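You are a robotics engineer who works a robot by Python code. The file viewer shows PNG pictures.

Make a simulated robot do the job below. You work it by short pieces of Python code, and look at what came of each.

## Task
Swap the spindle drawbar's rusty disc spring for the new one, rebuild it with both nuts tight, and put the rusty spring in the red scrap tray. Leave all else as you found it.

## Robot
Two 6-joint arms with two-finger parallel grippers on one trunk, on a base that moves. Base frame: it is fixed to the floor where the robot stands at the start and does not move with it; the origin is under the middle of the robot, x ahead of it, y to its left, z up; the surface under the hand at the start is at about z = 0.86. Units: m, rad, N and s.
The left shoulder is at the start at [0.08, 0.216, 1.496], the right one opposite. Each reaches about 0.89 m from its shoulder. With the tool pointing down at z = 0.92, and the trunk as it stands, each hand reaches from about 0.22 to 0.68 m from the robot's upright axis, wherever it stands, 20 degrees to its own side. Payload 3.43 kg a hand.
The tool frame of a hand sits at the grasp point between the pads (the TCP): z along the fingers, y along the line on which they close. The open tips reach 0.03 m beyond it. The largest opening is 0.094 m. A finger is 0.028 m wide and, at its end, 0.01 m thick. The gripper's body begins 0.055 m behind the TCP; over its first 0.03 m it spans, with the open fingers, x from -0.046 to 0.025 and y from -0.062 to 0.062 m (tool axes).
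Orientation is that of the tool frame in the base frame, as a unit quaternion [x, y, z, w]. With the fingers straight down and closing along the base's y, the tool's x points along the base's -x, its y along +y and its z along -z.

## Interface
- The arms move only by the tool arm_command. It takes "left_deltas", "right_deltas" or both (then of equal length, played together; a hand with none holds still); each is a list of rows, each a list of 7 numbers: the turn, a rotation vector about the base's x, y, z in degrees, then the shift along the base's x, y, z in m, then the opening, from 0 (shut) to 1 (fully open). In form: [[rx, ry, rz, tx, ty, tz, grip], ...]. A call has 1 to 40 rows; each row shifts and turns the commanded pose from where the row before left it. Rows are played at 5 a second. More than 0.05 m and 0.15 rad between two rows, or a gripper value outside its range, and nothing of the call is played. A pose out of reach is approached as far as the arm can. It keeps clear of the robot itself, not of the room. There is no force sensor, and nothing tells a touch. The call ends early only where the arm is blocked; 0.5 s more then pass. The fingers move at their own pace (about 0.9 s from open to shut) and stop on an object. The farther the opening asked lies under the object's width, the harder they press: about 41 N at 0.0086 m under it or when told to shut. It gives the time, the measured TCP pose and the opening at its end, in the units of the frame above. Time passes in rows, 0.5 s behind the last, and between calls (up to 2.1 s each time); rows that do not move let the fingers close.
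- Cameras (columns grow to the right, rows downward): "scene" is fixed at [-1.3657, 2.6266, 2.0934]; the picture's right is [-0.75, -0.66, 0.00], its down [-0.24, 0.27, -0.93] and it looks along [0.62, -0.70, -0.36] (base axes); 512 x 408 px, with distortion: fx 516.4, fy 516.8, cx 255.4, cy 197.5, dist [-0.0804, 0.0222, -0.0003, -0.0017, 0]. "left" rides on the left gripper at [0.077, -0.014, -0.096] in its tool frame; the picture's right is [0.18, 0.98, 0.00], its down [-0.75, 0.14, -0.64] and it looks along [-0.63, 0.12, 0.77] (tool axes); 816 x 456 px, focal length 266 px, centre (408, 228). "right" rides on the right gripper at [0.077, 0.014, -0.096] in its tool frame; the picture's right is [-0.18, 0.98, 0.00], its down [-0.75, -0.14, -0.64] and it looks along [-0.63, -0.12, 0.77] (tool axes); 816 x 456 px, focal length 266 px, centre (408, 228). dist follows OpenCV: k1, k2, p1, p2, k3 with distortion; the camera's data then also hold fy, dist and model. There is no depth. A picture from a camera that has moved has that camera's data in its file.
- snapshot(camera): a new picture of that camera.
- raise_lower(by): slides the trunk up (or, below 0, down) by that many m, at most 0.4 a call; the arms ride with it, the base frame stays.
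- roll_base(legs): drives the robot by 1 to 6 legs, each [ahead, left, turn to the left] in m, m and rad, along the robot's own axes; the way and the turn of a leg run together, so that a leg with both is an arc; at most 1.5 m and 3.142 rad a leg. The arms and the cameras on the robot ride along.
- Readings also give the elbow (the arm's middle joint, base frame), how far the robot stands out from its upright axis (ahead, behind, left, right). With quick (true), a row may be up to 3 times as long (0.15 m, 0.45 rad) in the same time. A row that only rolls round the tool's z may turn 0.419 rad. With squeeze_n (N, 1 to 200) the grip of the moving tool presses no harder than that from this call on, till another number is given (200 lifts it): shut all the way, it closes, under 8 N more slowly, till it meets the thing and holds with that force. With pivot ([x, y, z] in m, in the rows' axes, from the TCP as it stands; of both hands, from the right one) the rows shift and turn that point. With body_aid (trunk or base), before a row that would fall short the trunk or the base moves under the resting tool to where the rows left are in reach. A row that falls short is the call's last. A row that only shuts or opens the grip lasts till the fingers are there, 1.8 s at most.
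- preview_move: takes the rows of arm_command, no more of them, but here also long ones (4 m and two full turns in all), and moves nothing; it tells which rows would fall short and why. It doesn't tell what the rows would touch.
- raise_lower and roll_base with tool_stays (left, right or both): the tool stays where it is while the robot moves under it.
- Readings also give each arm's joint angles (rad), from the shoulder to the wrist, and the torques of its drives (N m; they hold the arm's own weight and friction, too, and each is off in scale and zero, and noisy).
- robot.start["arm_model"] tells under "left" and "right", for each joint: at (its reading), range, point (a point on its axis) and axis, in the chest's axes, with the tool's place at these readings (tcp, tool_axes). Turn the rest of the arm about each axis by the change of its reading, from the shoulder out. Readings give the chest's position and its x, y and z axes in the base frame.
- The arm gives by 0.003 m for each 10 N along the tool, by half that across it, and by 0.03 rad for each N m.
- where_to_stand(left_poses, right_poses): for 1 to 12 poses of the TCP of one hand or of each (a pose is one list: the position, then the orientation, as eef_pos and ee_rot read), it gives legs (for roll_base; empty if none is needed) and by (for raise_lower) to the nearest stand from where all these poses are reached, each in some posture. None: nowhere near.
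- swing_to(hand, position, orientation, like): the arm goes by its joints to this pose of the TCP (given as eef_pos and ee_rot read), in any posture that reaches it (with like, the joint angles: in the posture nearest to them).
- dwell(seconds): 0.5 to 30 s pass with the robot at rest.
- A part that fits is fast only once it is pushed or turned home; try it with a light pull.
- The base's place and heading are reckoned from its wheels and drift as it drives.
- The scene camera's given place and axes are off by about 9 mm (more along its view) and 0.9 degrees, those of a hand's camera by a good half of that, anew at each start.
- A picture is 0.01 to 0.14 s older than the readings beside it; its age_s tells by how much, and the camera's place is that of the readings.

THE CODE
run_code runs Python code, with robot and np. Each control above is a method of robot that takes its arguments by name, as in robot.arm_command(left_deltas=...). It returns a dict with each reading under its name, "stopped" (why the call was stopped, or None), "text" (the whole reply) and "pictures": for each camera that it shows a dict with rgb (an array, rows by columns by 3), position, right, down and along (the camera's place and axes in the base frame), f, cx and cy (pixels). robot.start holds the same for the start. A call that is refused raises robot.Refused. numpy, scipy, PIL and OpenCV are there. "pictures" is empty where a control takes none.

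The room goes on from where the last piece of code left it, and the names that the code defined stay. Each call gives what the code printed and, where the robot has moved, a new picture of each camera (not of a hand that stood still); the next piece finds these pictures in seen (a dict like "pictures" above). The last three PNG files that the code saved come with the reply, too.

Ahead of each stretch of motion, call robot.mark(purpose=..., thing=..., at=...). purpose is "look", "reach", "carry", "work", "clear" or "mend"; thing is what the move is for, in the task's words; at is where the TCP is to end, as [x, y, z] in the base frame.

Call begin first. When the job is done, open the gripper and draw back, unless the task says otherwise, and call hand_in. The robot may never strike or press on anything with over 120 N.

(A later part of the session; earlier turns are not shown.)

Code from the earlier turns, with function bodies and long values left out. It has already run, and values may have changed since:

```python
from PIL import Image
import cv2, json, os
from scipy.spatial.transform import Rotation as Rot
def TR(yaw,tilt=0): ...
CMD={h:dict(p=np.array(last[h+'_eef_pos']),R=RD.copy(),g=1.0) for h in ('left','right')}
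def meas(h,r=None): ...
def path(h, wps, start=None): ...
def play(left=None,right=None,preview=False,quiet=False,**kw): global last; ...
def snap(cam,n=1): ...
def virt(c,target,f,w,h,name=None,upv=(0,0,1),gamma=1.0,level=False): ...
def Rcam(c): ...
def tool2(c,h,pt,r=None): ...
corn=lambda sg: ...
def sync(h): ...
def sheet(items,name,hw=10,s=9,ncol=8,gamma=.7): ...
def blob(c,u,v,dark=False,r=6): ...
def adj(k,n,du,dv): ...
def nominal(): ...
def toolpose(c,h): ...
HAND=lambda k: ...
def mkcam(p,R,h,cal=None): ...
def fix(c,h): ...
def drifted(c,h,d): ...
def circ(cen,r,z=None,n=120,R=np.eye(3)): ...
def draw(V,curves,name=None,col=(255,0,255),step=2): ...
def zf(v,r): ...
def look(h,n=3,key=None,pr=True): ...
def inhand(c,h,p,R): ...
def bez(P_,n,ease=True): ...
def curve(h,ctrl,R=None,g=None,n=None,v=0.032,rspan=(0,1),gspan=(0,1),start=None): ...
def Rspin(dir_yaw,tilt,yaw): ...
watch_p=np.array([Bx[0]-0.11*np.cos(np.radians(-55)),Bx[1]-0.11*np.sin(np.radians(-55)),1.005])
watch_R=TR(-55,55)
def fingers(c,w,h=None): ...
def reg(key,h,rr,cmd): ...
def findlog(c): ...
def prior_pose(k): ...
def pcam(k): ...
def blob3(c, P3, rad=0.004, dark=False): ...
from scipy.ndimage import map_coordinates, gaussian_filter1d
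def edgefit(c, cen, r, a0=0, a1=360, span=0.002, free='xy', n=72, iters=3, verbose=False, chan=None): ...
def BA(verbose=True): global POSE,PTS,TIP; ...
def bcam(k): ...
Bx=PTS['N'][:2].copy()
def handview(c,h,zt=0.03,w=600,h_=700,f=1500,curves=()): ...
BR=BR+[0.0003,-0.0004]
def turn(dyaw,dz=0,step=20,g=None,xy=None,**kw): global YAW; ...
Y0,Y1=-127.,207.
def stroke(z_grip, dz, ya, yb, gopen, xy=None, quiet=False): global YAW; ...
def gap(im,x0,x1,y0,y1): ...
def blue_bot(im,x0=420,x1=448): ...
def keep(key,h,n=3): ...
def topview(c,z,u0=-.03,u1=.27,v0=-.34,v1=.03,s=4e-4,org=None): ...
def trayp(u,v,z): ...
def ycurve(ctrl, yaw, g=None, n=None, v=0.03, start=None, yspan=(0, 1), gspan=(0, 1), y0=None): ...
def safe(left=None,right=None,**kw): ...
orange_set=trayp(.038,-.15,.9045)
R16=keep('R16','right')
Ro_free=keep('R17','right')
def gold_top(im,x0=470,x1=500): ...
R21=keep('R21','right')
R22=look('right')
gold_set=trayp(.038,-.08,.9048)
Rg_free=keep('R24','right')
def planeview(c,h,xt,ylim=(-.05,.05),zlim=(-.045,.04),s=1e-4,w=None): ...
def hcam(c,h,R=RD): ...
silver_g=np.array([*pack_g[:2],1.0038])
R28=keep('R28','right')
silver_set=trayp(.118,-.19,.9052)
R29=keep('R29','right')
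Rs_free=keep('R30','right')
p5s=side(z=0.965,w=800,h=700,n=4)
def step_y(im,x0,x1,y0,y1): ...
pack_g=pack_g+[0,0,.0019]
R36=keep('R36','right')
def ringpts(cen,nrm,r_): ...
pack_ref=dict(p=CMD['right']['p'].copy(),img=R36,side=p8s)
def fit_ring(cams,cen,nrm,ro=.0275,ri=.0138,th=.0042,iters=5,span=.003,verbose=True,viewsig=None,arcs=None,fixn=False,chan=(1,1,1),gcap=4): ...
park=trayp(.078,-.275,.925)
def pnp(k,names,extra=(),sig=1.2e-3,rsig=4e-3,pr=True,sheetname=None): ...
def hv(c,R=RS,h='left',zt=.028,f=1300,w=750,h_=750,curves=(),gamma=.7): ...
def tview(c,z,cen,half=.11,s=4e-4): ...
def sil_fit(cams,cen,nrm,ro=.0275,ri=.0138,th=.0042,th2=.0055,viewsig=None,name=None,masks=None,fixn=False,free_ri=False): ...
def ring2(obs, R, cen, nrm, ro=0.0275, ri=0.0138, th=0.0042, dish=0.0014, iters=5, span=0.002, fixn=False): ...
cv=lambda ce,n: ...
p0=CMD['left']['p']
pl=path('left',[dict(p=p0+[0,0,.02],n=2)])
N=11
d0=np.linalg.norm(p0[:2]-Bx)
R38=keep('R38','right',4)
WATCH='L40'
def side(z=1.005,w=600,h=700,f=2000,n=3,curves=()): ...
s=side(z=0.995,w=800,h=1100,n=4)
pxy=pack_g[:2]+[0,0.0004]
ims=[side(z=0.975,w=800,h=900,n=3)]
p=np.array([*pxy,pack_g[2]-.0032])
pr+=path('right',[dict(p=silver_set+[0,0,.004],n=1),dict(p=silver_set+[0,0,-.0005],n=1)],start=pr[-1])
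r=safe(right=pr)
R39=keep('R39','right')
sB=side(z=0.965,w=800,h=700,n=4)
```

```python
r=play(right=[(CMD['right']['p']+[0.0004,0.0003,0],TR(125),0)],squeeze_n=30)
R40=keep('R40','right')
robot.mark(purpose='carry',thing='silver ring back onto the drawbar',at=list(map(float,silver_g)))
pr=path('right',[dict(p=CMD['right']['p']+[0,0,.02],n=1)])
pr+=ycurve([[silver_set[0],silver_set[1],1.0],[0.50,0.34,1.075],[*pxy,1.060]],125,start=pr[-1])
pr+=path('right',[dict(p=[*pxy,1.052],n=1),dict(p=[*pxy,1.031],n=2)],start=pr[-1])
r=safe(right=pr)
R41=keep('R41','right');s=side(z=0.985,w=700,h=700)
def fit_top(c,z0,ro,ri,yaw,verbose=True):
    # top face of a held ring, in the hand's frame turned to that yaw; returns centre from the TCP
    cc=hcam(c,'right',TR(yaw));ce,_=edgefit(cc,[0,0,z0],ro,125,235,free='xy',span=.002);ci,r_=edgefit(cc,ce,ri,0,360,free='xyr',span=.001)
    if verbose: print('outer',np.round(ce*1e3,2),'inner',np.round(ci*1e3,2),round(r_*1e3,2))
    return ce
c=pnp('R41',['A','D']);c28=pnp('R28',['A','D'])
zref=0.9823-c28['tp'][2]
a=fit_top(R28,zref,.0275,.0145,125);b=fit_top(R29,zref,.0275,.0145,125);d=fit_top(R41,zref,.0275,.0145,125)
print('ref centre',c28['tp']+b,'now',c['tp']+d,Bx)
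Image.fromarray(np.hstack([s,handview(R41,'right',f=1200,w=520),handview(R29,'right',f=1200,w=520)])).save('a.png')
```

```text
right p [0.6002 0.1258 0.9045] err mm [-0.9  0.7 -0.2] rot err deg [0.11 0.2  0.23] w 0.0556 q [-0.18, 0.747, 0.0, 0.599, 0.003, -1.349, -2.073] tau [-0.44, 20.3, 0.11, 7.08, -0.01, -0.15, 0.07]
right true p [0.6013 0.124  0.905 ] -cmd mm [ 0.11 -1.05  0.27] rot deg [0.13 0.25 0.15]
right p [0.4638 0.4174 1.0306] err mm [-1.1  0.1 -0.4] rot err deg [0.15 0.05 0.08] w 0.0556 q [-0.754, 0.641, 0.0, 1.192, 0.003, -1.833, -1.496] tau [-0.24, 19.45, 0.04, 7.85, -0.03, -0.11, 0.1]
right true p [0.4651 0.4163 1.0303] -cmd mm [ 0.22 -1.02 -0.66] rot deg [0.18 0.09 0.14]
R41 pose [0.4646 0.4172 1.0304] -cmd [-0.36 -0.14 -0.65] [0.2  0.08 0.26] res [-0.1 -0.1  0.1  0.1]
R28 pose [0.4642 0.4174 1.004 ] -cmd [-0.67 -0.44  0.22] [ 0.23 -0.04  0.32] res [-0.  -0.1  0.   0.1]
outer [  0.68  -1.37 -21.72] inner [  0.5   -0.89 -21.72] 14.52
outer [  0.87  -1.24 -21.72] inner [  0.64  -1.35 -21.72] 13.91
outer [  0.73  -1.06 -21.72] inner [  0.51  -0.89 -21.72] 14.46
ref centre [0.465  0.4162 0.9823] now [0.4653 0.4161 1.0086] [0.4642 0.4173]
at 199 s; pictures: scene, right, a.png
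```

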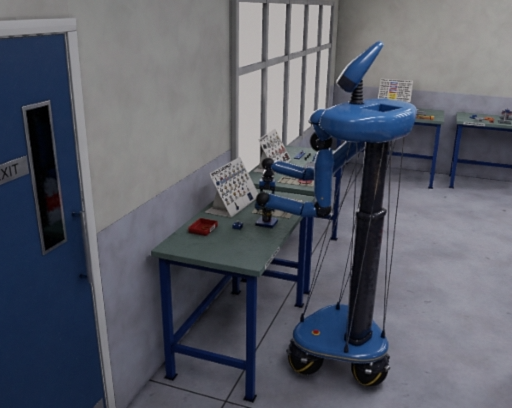

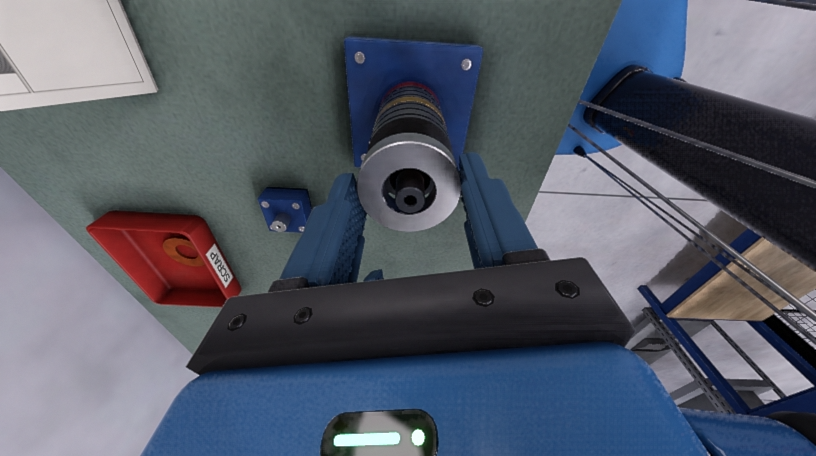

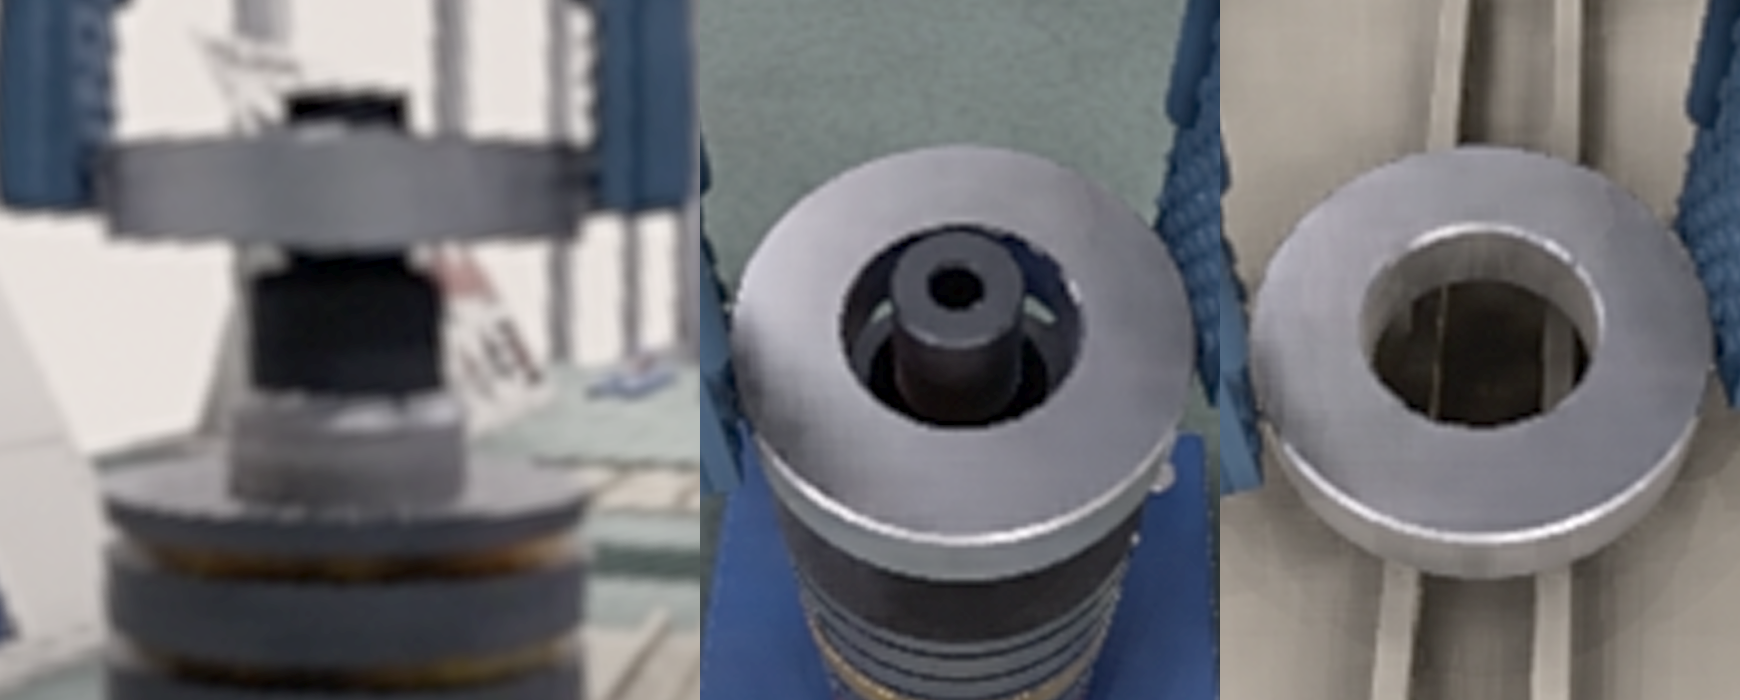

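```python
sxy=pxy+[-0.0003,0.0002]
r=play(right=path('right',[dict(p=[*sxy,1.017],n=2),dict(p=[*sxy,1.0025],n=4)]))
ok=r['right_eef_pos'][2]<1.0058 and r['right_joint torques'][1]>14
sA=side(z=0.975,w=700,h=700)
if ok:
    robot.mark(purpose='clear',thing='silver ring',at=[float(sxy[0]),float(sxy[1]),1.056])
    r=play(right=[(np.array([*sxy,1.003]),TR(125),0.72)],quiet=True)
    robot.mark(purpose='reach',thing='gold nut',at=list(map(float,gold_set)))
    pr=path('right',[dict(p=[*sxy,1.02],n=1),dict(p=[*sxy,1.056],n=2)])
    pr+=ycurve([[0.468,0.35,1.064],[gold_set[0],gold_set[1],1.0],gold_set+[0,0,.022]],150,g=0.65,start=pr[-1])
    pr+=path('right',[dict(p=gold_set+[0,0,.006],n=1),dict(p=gold_set,n=1)],start=pr[-1])
    r=safe(right=pr);YAW=150
    R42=keep('R42','right');sB=side(z=0.975,w=700,h=700)
    Image.fromarray(np.hstack([handview(c_,'right',f=1300,w=530,h_=600) for c_ in (R42,Rg_free,R21)])).save('b.png')
Image.fromarray(np.hstack([sA,sB])).save('a.png')
```

```text
right p [0.4632 0.4176 1.0027] err mm [-1.4  0.1  0.2] rot err deg [0.21 0.15 0.23] w 0.0556 q [-0.754, 0.63, 0.0, 1.124, 0.005, -1.754, -1.496] tau [0.96, 18.85, 0.04, 6.78, -0.52, -0.01, 0.12]
right p [0.4851 0.1975 0.9024] err mm [-1.  -0.5 -2.4] rot err deg [-0.25 -0.05  0.09] w 0.0615 q [-0.36, 0.344, 0.0, 1.279, -0.003, -1.623, -2.327] tau [-0.74, 14.63, 0.08, 7.1, -0.06, -0.09, 0.14]
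right true p [0.4859 0.1966 0.9037] -cmd mm [-0.18 -1.4  -1.12] rot deg [-0.13 -0.07  0.09]
at 205 s; pictures: scene, right, b.png, a.png
```

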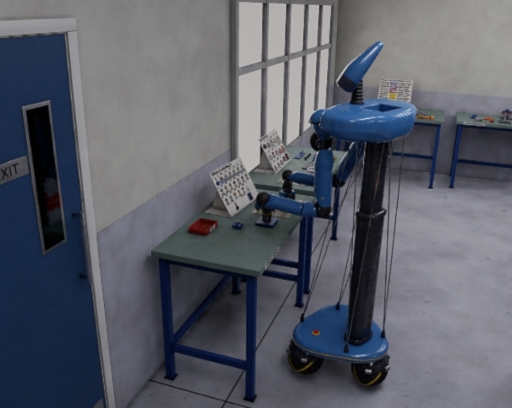

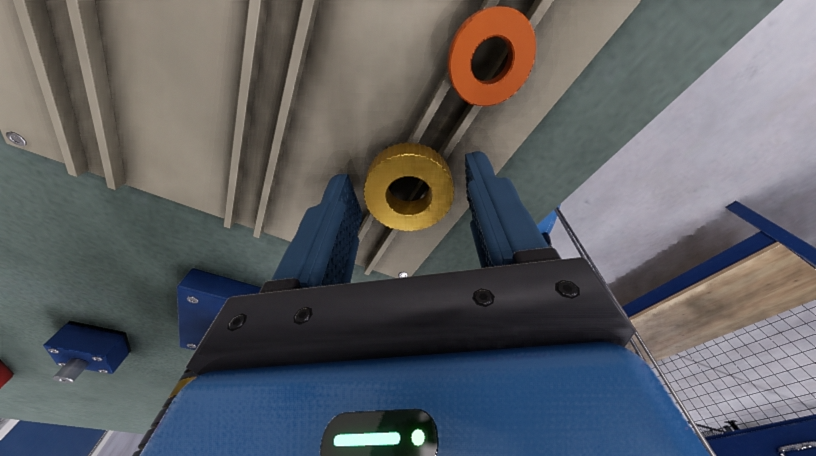

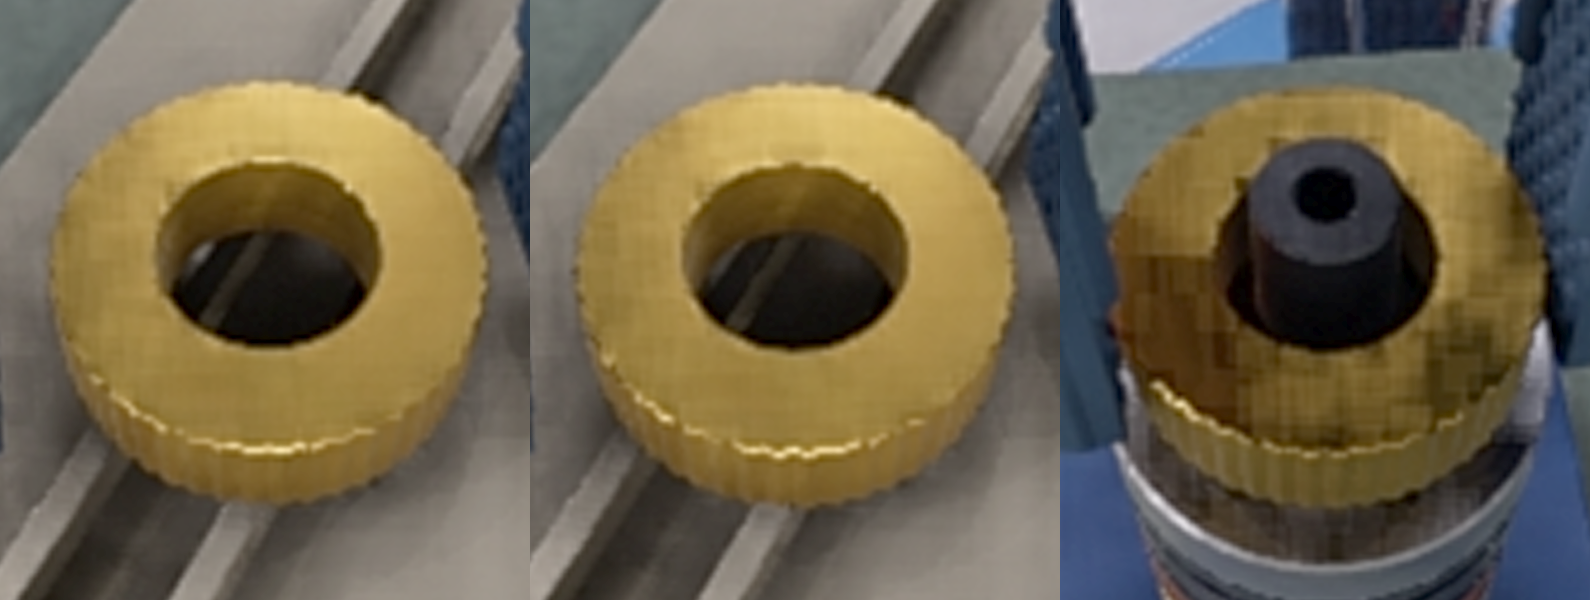

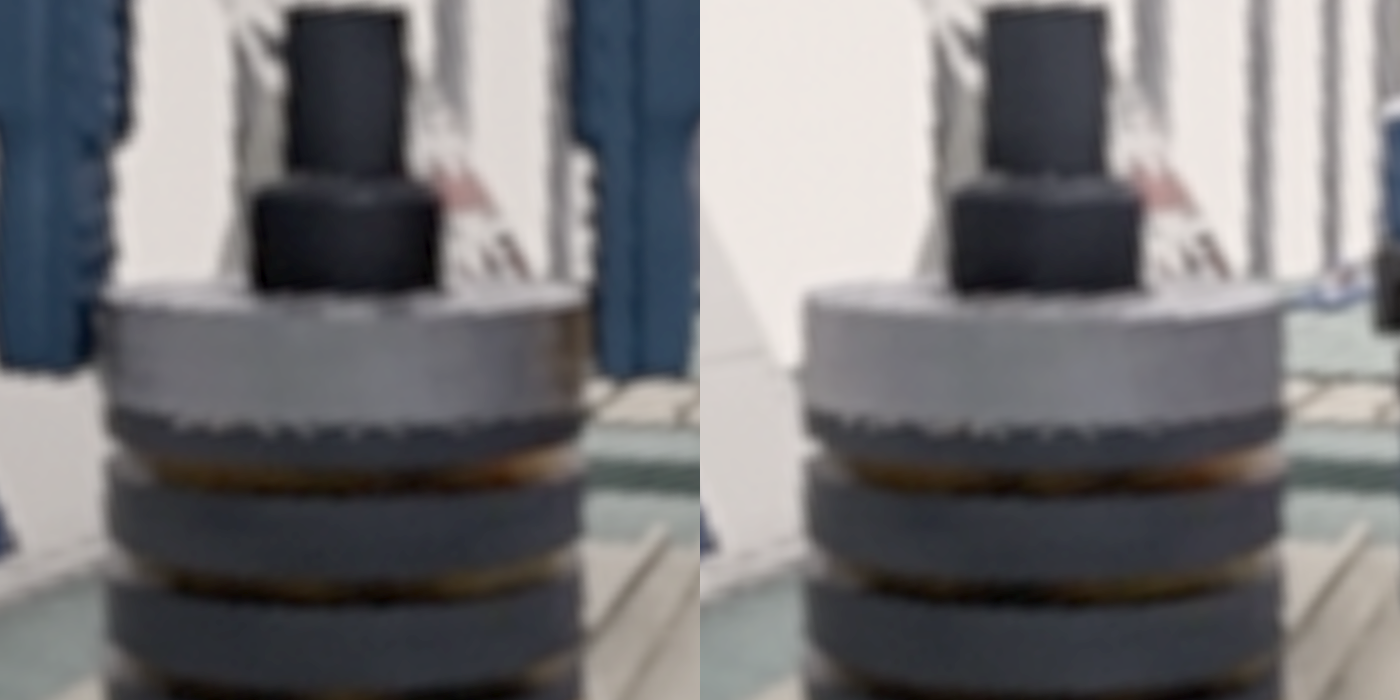

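```python
r=play(right=[(gold_set+[0,0,.0008],TR(150),0)],squeeze_n=200)
R43=keep('R43','right')
robot.mark(purpose='carry',thing='gold nut back onto the drawbar',at=[float(BR[0]),float(BR[1]),1.022])
pr=path('right',[dict(p=gold_set+[0,0,.02],n=1)])
pr+=ycurve([[gold_set[0],gold_set[1],1.0],[0.468,0.35,1.075],[*BR,1.060]],Y1,start=pr[-1])
pr+=path('right',[dict(p=[*BR,1.052],n=1),dict(p=[*BR,1.031],n=2)],start=pr[-1])
r=safe(right=pr);YAW=Y1
R44=keep('R44','right');s=side(z=1.0)
c=pnp('R44',['C','D']);c21=pnp('R21',['C','D'])
Image.fromarray(np.hstack([s,handview(R44,'right',f=1300,w=500),handview(R22,'right',f=1300,w=500)])).save('a.png')
```

```text
right p [0.4856 0.1969 0.9046] err mm [-0.5 -1.1 -1. ] rot err deg [-0.25 -0.05  0.09] w 0.0473 q [-0.361, 0.342, 0.0, 1.285, -0.003, -1.627, -2.325] tau [-0.66, 12.97, 0.02, 6.9, -0.03, -0.33, 0.09]
right true p [0.4867 0.1968 0.9042] -cmd mm [ 0.65 -1.17 -1.4 ] rot deg [-0.06 -0.02  0.08]
right p [0.4637 0.4173 1.0291] err mm [-0.3  0.1 -1.9] rot err deg [-0.28  0.17  0.18] w 0.0473 q [-0.757, 0.639, 0.0, 1.192, -0.003, -1.836, -2.925] tau [-0.31, 18.97, 0.35, 7.56, -0.07, -0.11, 0.13]
right true p [0.4644 0.4166 1.0295] -cmd mm [ 0.36 -0.69 -1.53] rot deg [-0.23  0.08  0.09]
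R44 pose [0.4632 0.4172 1.0305] -cmd [-0.78 -0.08 -0.49] [-0.21  0.15  0.18] res [-0.   0.1  0.  -0. ]
R21 pose [0.4634 0.4165 1.0241] -cmd [-0.64 -0.77 -1.26] [0.17 0.05 0.09] res [ 0.1 -0.1 -0.   0.1]
at 210 s; pictures: scene, right, a.png
```

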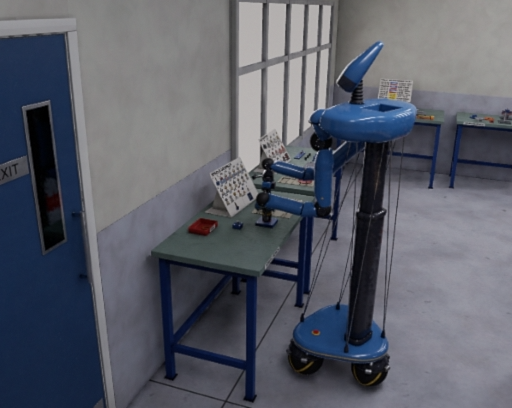

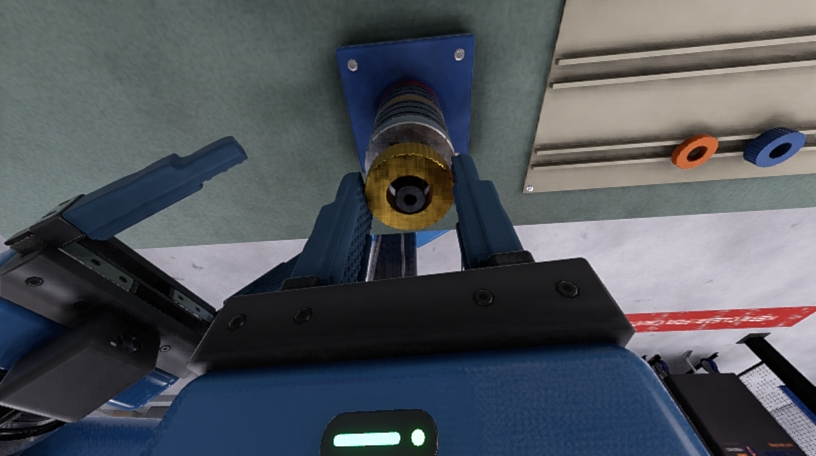

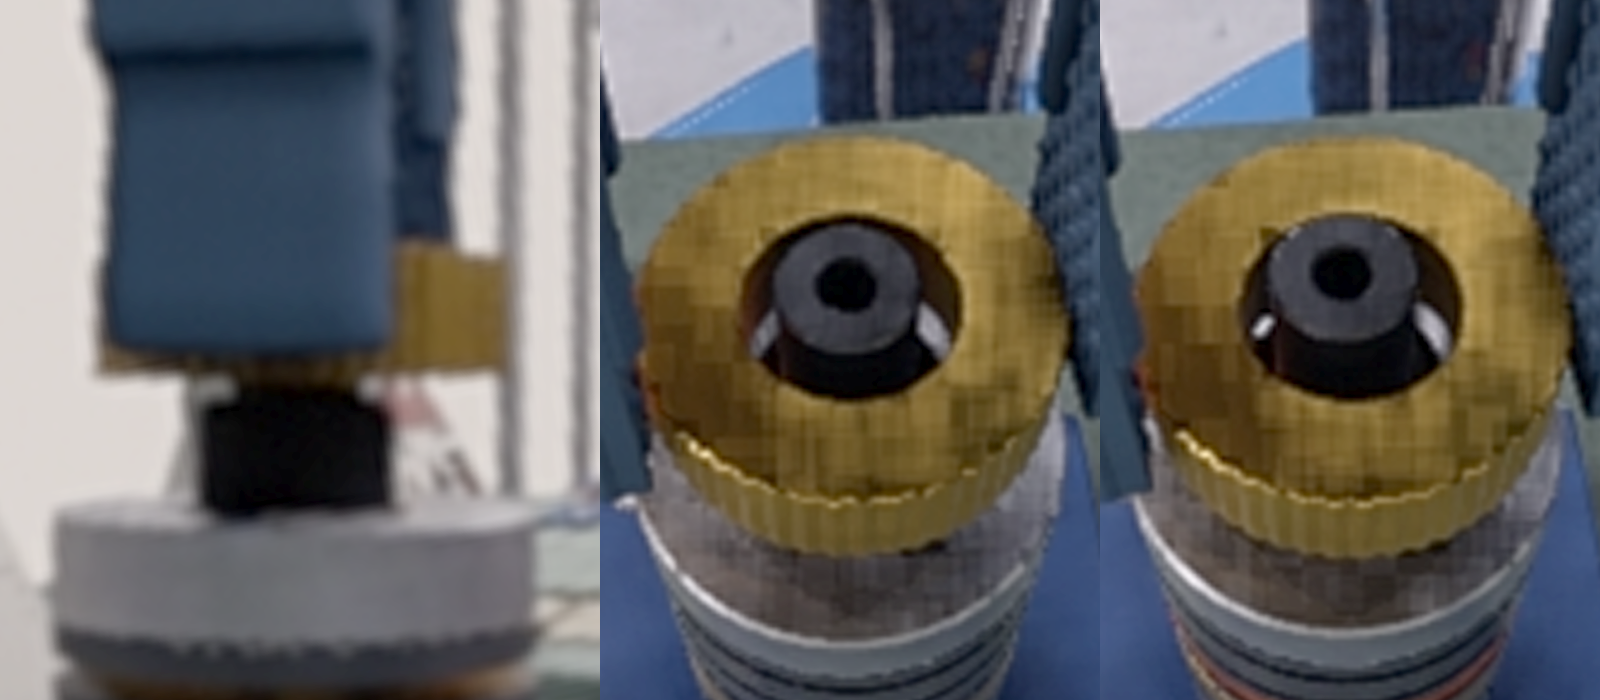

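```python
BR=BR+[0.0004,0.0001]
robot.mark(purpose='work',thing='screw the gold nut down tight',at=[float(BR[0]),float(BR[1]),1.0155])
r=play(right=path('right',[dict(p=[*BR,1.0195],n=4)]))
s=side(z=1.0);R45=keep('R45','right');c=pnp('R45',['C','D'])
print('edge',gold_top(s,462,492))
Image.fromarray(np.hstack([s,handview(R45,'right',f=1300,w=500)])).save('a.png')
```

```text
right p [0.4632 0.4168 1.0223] err mm [-1.2 -0.5  2.8] rot err deg [-0.14  0.08  0.18] w 0.0473 q [-0.757, 0.639, 0.0, 1.166, -0.003, -1.808, -2.925] tau [-1.77, 16.48, -0.04, 5.61, 0.29, -0.06, 0.1]
right true p [0.4655 0.4167 1.0221] -cmd mm [ 1.1  -0.63  2.65] rot deg [-0.19  0.    0.1 ]
R45 pose [0.464  0.4171 1.022 ] -cmd [-0.44 -0.21  2.51] [-0.16 -0.01  0.12] res [-0.2  0.   0.1 -0. ]
edge 5.198
at 211 s; pictures: scene, right, a.png
```

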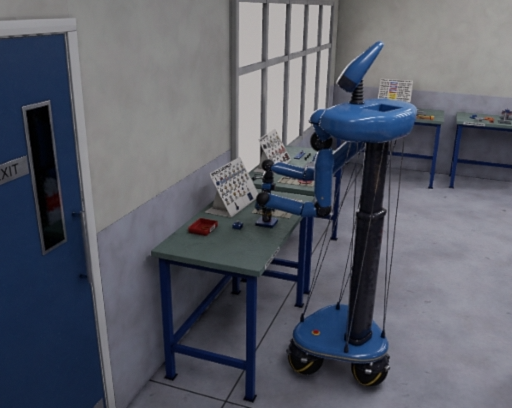

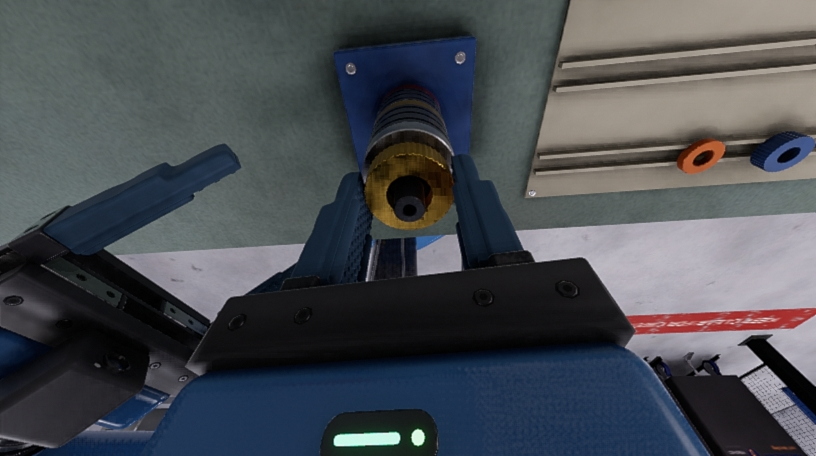

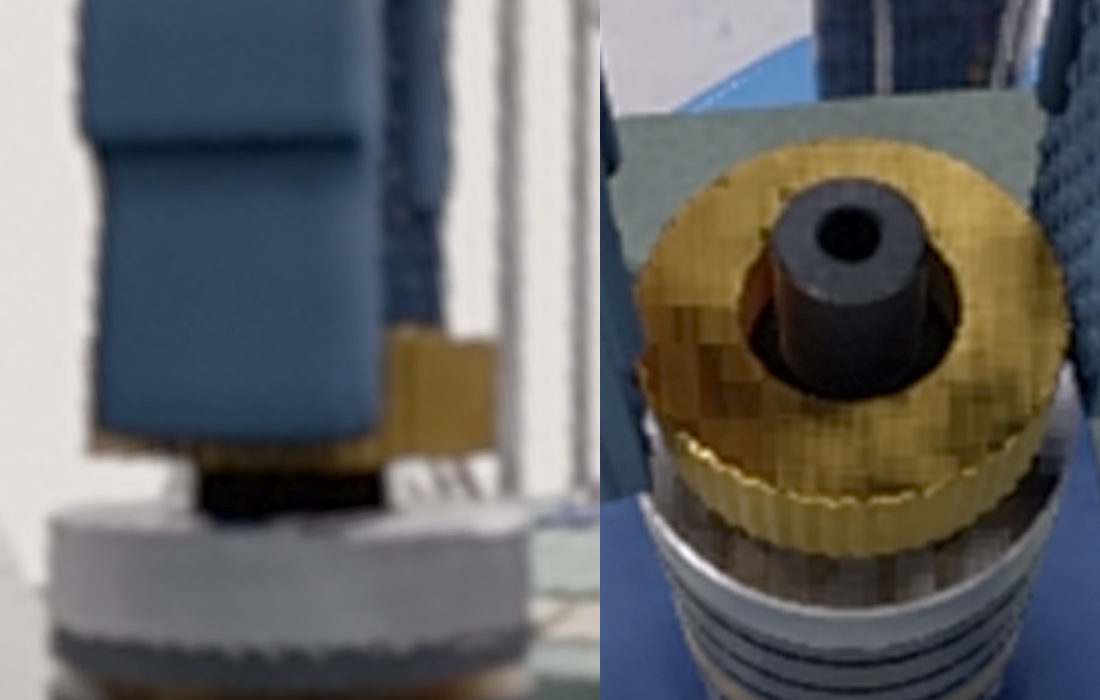

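```python
r=turn(Y0-Y1,-0.0010,step=23.9);tg=334/360
s1_=side(z=1.0);R46=keep('R46','right');c=pnp('R46',['B','C','D'])
Image.fromarray(np.hstack([s,s1_,handview(R46,'right',f=1300,w=500)])).save('a.png')
```

```text
right p [0.464  0.4169 1.0204] err mm [-0.4 -0.4  1.9] rot err deg [-0.05 -0.15  0.08] w 0.0473 q [-0.756, 0.635, 0.0, 1.171, -0.003, -1.805, 2.904] tau [-1.81, 15.23, 0.1, 5.03, 0.27, -0.15, 0.18]
right true p [0.4646 0.4164 1.0209] -cmd mm [ 0.21 -0.91  2.4 ] rot deg [-0.07 -0.14  0.15]
R46 pose [0.4641 0.4169 1.0206] -cmd [-0.33 -0.45  2.06] [-0.06 -0.09  0.49] res [ 0.1  0.2 -0.2 -0.   0.1 -0.1]
at 214 s; pictures: scene, right, a.png
```

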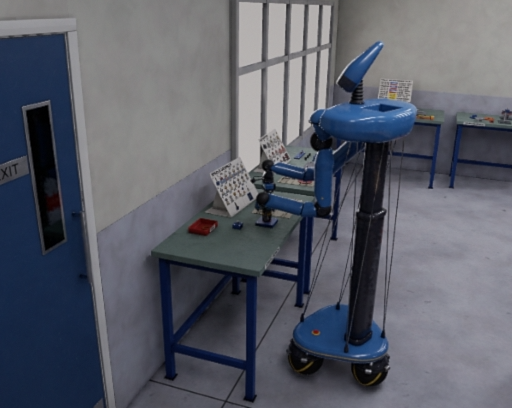

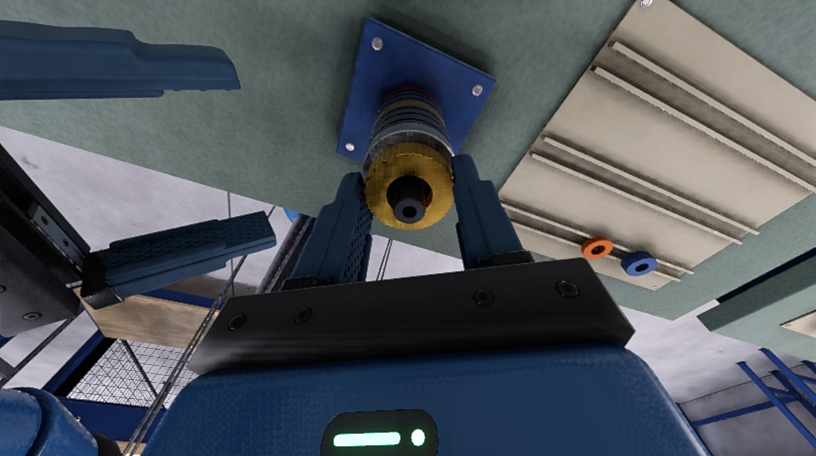

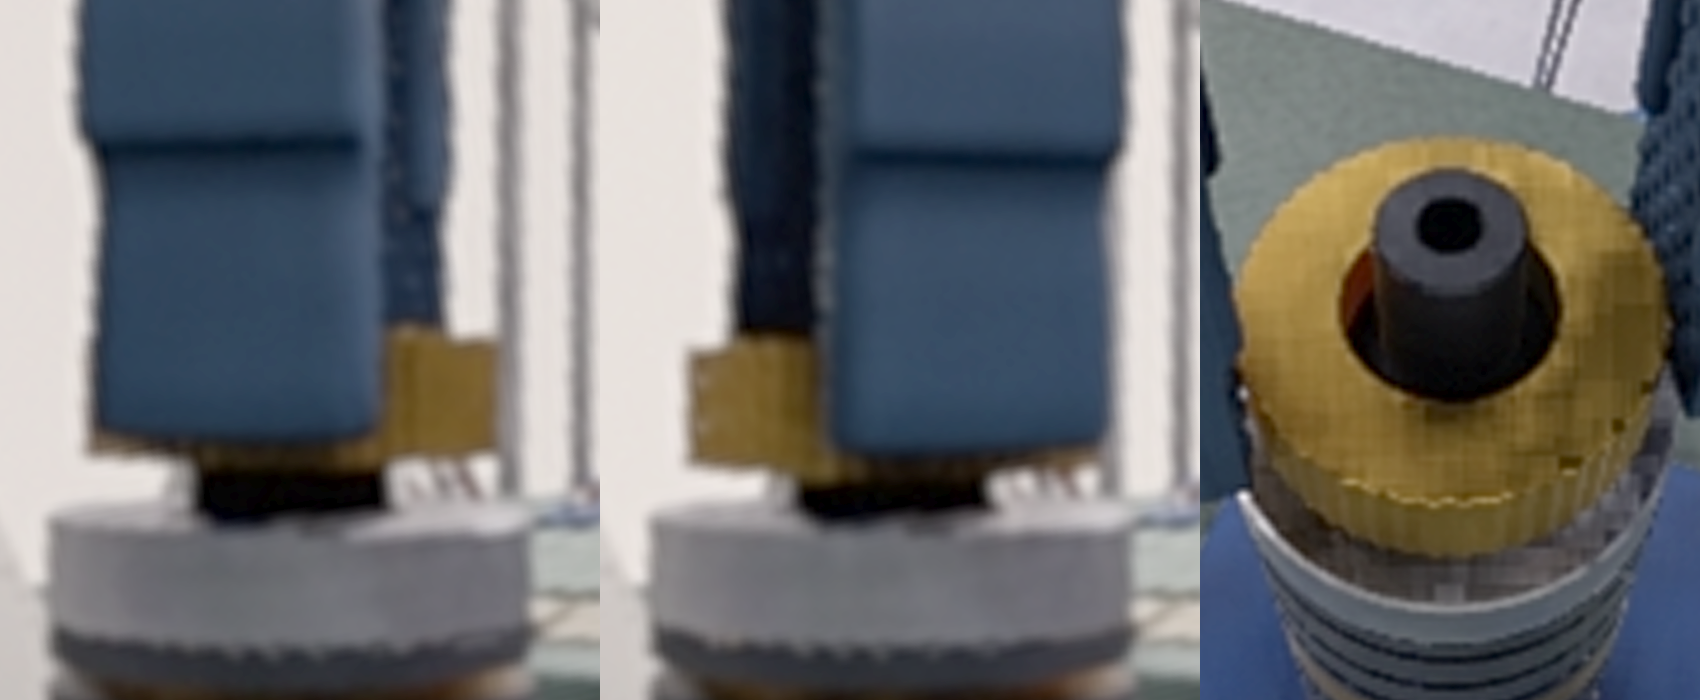

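```python
ims=[s1_]
for i in range(3):
    zg=1.0218-tg*1.5/1e3
    r=stroke(zg,-0.0016,Y1,Y0,0.63);tg+=334/360
    s=side(z=1.0);ims.append(s);print('turns',round(tg,2),'edge',gold_top(s,100,130))
    if r['stopped'] or abs(r['right_joint torques'][6]-.12)>.3: break
Image.fromarray(np.hstack([x[:,30:430] for x in ims])).save('a.png')
```

```text
right p [0.4628 0.4171 1.0166] err mm [-1.6 -0.2 -2.2] rot err deg [-0.1   0.21 -0.28] w 0.0472 q [-0.756, 0.634, 0.0, 1.164, 0.0, -1.799, 2.909] tau [-1.67, 17.97, -0.09, 6.92, 0.32, -0.59, 0.18]
turns 1.86 edge 2.938
right p [0.464  0.4164 1.0155] err mm [-0.4 -0.9 -1.9] rot err deg [-0.15  0.05 -0.13] w 0.0467 q [-0.756, 0.632, 0.0, 1.161, -0.003, -1.792, 2.908] tau [-1.87, 19.19, 0.02, 7.09, 0.31, -0.23, 0.08]
turns 2.78 edge 1.582
right p [0.4631 0.4165 1.0146] err mm [-1.3 -0.8 -1.4] rot err deg [-0.1  -0.05  0.23] w 0.0469 q [-0.756, 0.632, 0.0, 1.157, -0.003, -1.789, 2.902] tau [-2.08, 19.34, 0.04, 7.79, 0.4, 0.01, 0.2]
turns 3.71 edge 0.0
at 237 s; pictures: scene, right, a.png
```

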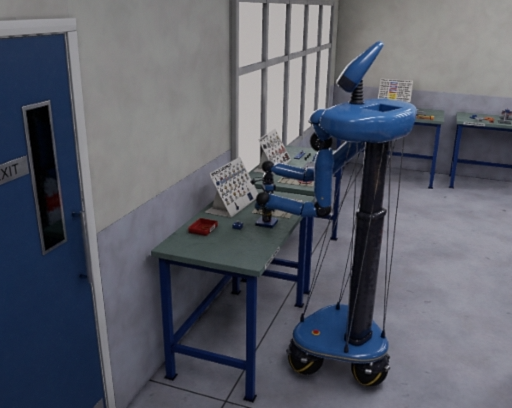

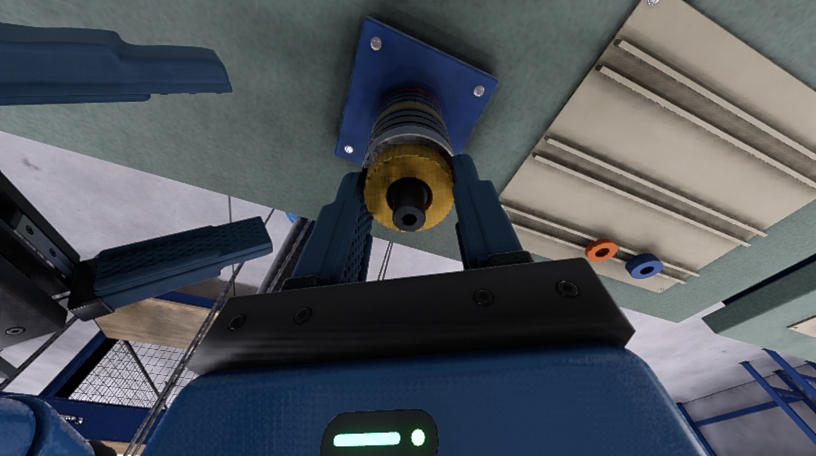

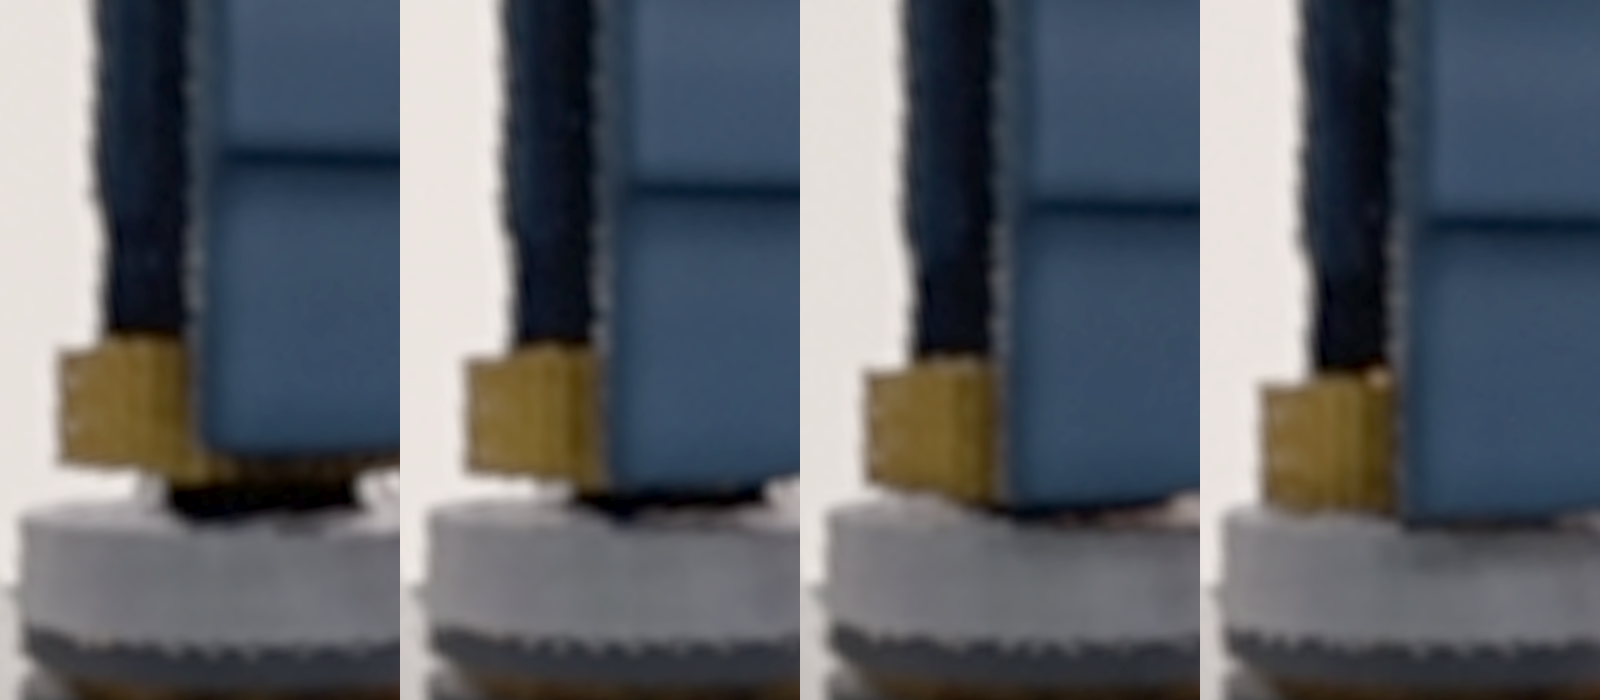

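```python
BR=BR+[0.0002,-0.0003]
r=stroke(1.0182,-0.0003,80,5,0.63);tg+=75/360
def snug(maxsteps=8,step=12):
    for i in range(maxsteps):
        r=turn(-step,0,step=step/2,quiet=True);p,R=meas('right')
        t=r['right_joint torques'][6];lag=Rot.from_matrix(R@CMD['right']['R'].T).as_rotvec(degrees=True)[2]
        print('yaw',YAW,'tau7',t,'lag',round(lag,2),r['stopped'])
        if r['stopped'] or abs(t-.13)>.45: return r
    return r
if abs(r['right_joint torques'][6]-.13)<.4: r=snug()
R47=keep('R47','right');s=side(z=1.0)
Image.fromarray(np.hstack([s,handview(R47,'right',f=1300,w=600)])).save('a.png')
```

```text
right p [0.4633 0.4174 1.0156] err mm [-1.3  0.4 -2.3] rot err deg [-0.33 -0.24  0.04] w 0.047 q [-0.757, 0.63, 0.0, 1.164, -0.005, -1.794, 0.604] tau [-1.61, 18.57, 0.18, 6.85, 0.13, -0.61, 0.17]
yaw -7 tau7 0.27 lag 0.23 None
yaw -19 tau7 0.37 lag 0.81 None
yaw -31 tau7 0.77 lag 1.57 None
right true p [0.465  0.4167 1.0151] -cmd mm [ 0.39 -0.31 -2.79] rot deg [-0.09 -0.25  1.55]
at 245 s; pictures: scene, right, a.png
```

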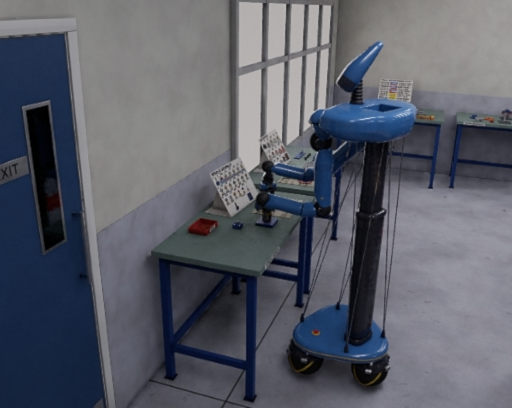

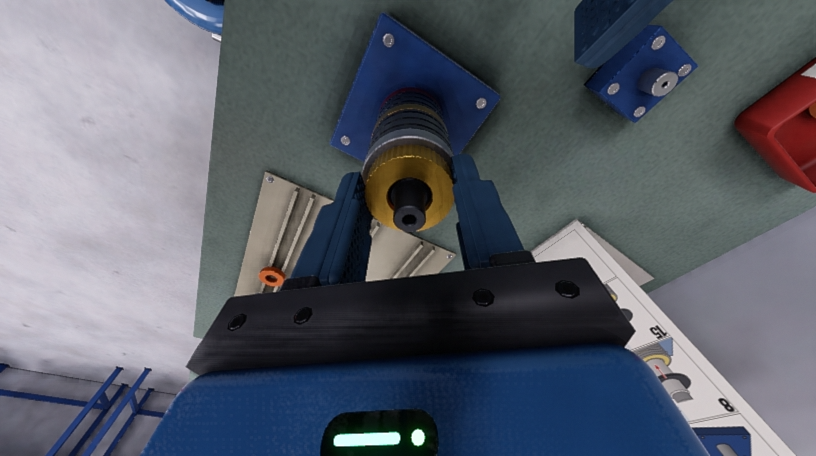

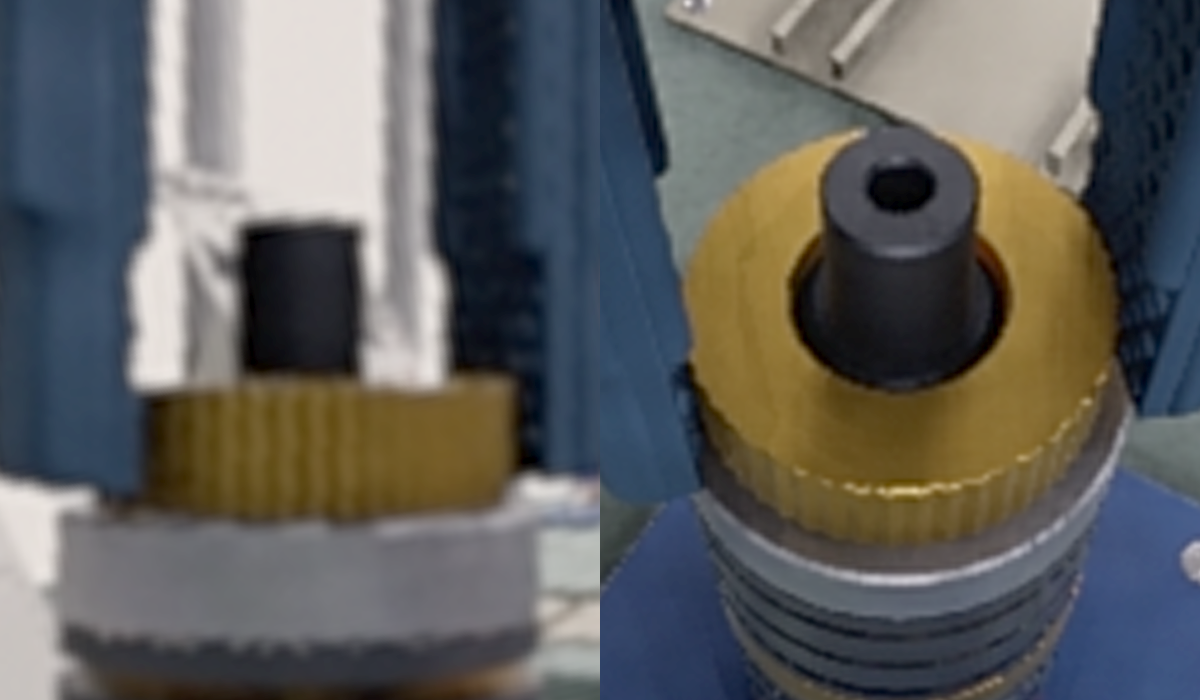

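```python
prevR=R47;ims=[handview(R47,'right',f=2000,w=800,h_=700)[350:]]
for i in range(3):
    r=turn(-4,0,step=4,quiet=True);p,R=meas('right');t=r['right_joint torques'][6]
    print('yaw',YAW,'tau7',t,'lag',round(Rot.from_matrix(R@CMD['right']['R'].T).as_rotvec(degrees=True)[2],2),r['stopped'])
    ims.append(handview(look('right',pr=False),'right',f=2000,w=800,h_=700)[350:])
    if t>1.25 or r['stopped']: break
Image.fromarray(np.vstack(ims)).save('a.png')
```

```text
yaw -35 tau7 0.57 lag 0.92 None
yaw -39 tau7 0.37 lag 0.46 None
yaw -43 tau7 0.56 lag 1.06 None
at 246 s; pictures: scene, right, a.png
```

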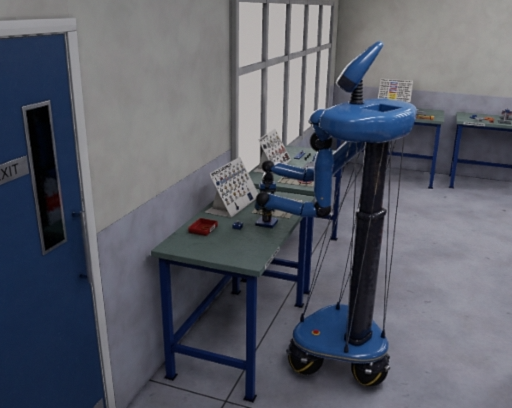

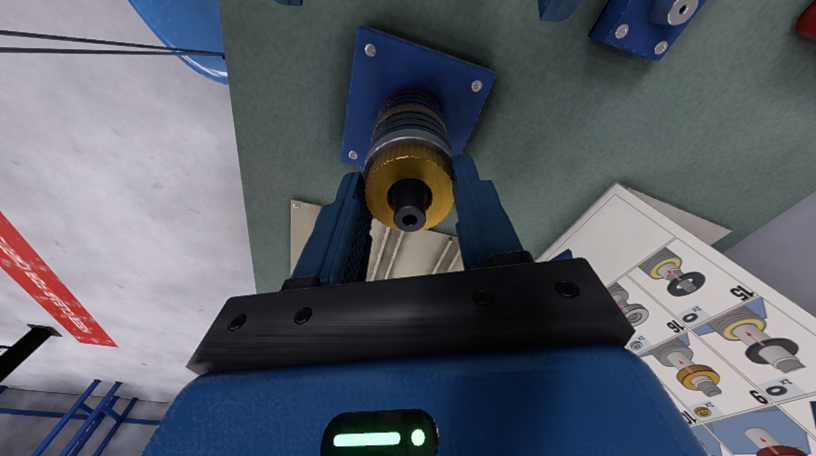

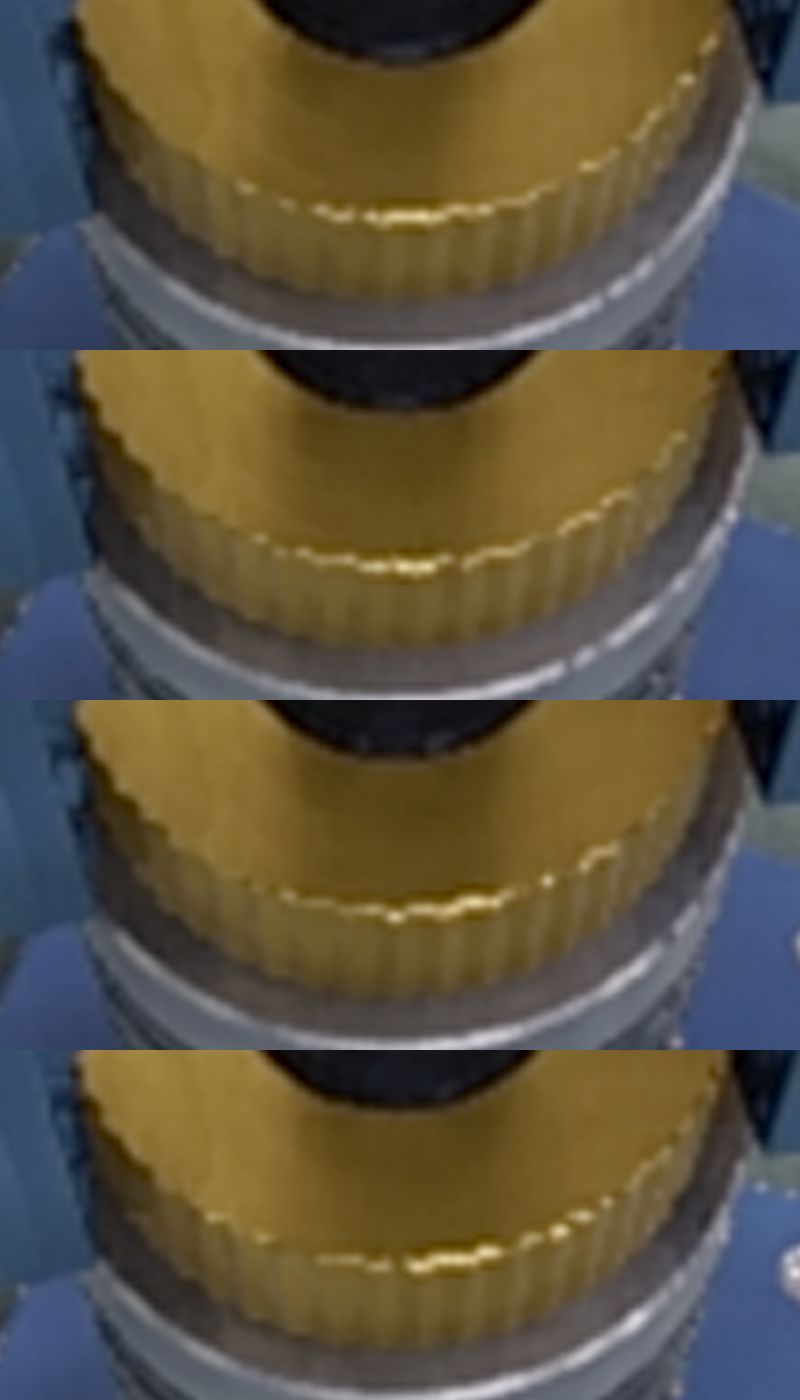

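```python
s_b=side(z=1.0,n=6)
def knurl(im,y0,y1,x0=190,x1=400):
    a=im[y0:y1,x0:x1,:2].astype(float).mean((0,2));return a-gaussian_filter1d(a,12)
a,b=knurl(s,410,490),knurl(s_b,410,490)
cc=[(k,round(float(np.corrcoef(a[20:-20],np.roll(b,k)[20:-20])[0,1]),2)) for k in range(-14,15,2)];print(cc)
Image.fromarray(np.vstack([cv2.resize(x[360:540,40:560],None,fx=2,fy=2,interpolation=cv2.INTER_CUBIC) for x in (s,s_b)])).save('a.png')
```

```text
[(-14, -0.94), (-12, -0.78), (-10, -0.48), (-8, -0.1), (-6, 0.31), (-4, 0.67), (-2, 0.91), (0, 0.99), (2, 0.91), (4, 0.66), (6, 0.31), (8, -0.1), (10, -0.49), (12, -0.78), (14, -0.93)]
at 246 s; pictures: a.png
```

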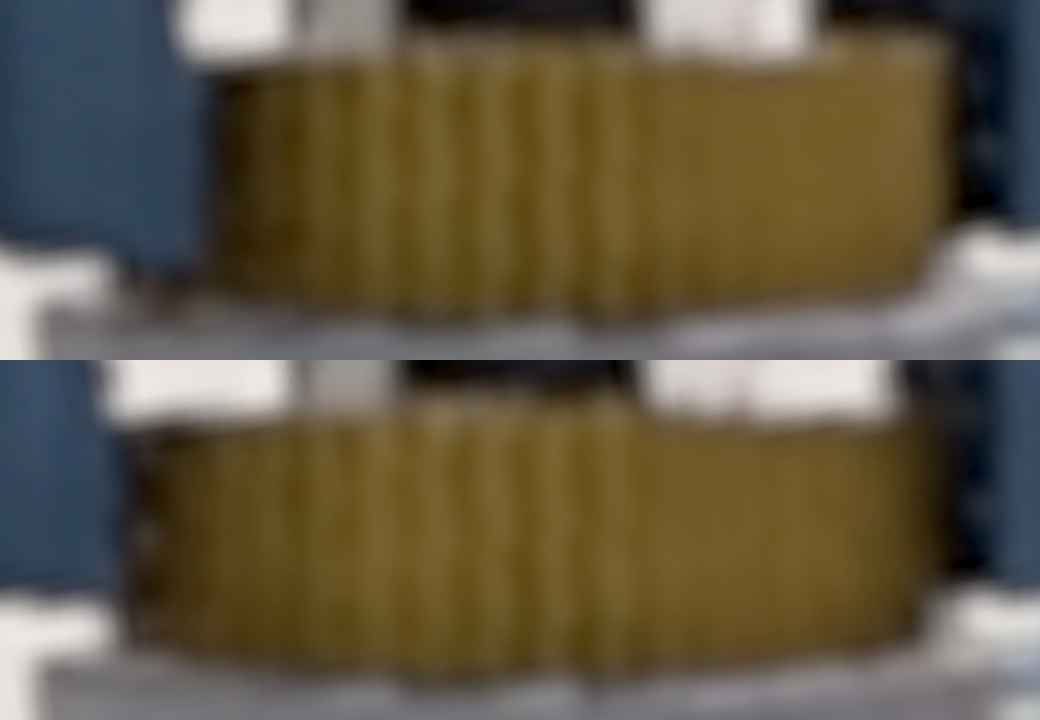

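```python
robot.mark(purpose='clear',thing='gold nut',at=[float(BR[0]),float(BR[1]),1.056])
r=play(right=[(CMD['right']['p'],TR(YAW),0.63)],quiet=True)
robot.mark(purpose='reach',thing='orange ring',at=list(map(float,orange_set)))
pr=path('right',[dict(p=[*BR,1.03],n=1),dict(p=[*BR,1.056],n=1)])
pr+=ycurve([[0.472,0.34,1.062],[orange_set[0],orange_set[1],1.0],orange_set+[0,0,.018]],-30,g=0.5,start=pr[-1])
pr+=path('right',[dict(p=orange_set+[0,0,.005],n=1),dict(p=orange_set,n=1)],start=pr[-1])
r=safe(right=pr);YAW=-30
R48=keep('R48','right')
Image.fromarray(np.hstack([handview(c_,'right',f=1500,w=500,h_=560) for c_ in (R48,Ro_free,R16)])).save('a.png')
```

```text
right p [0.5104 0.1316 0.9022] err mm [-1.3 -1.2 -2.3] rot err deg [-0.02  0.36  0.09] w 0.0468 q [-0.216, 0.379, 0.0, 1.227, 0.0, -1.609, 0.672] tau [-0.24, 15.36, 0.12, 7.27, 0.04, -0.21, 0.12]
right true p [0.5121 0.1312 0.9044] -cmd mm [ 0.46 -1.61 -0.06] rot deg [-0.13  0.23 -0.  ]
at 251 s; pictures: scene, right, a.png
```

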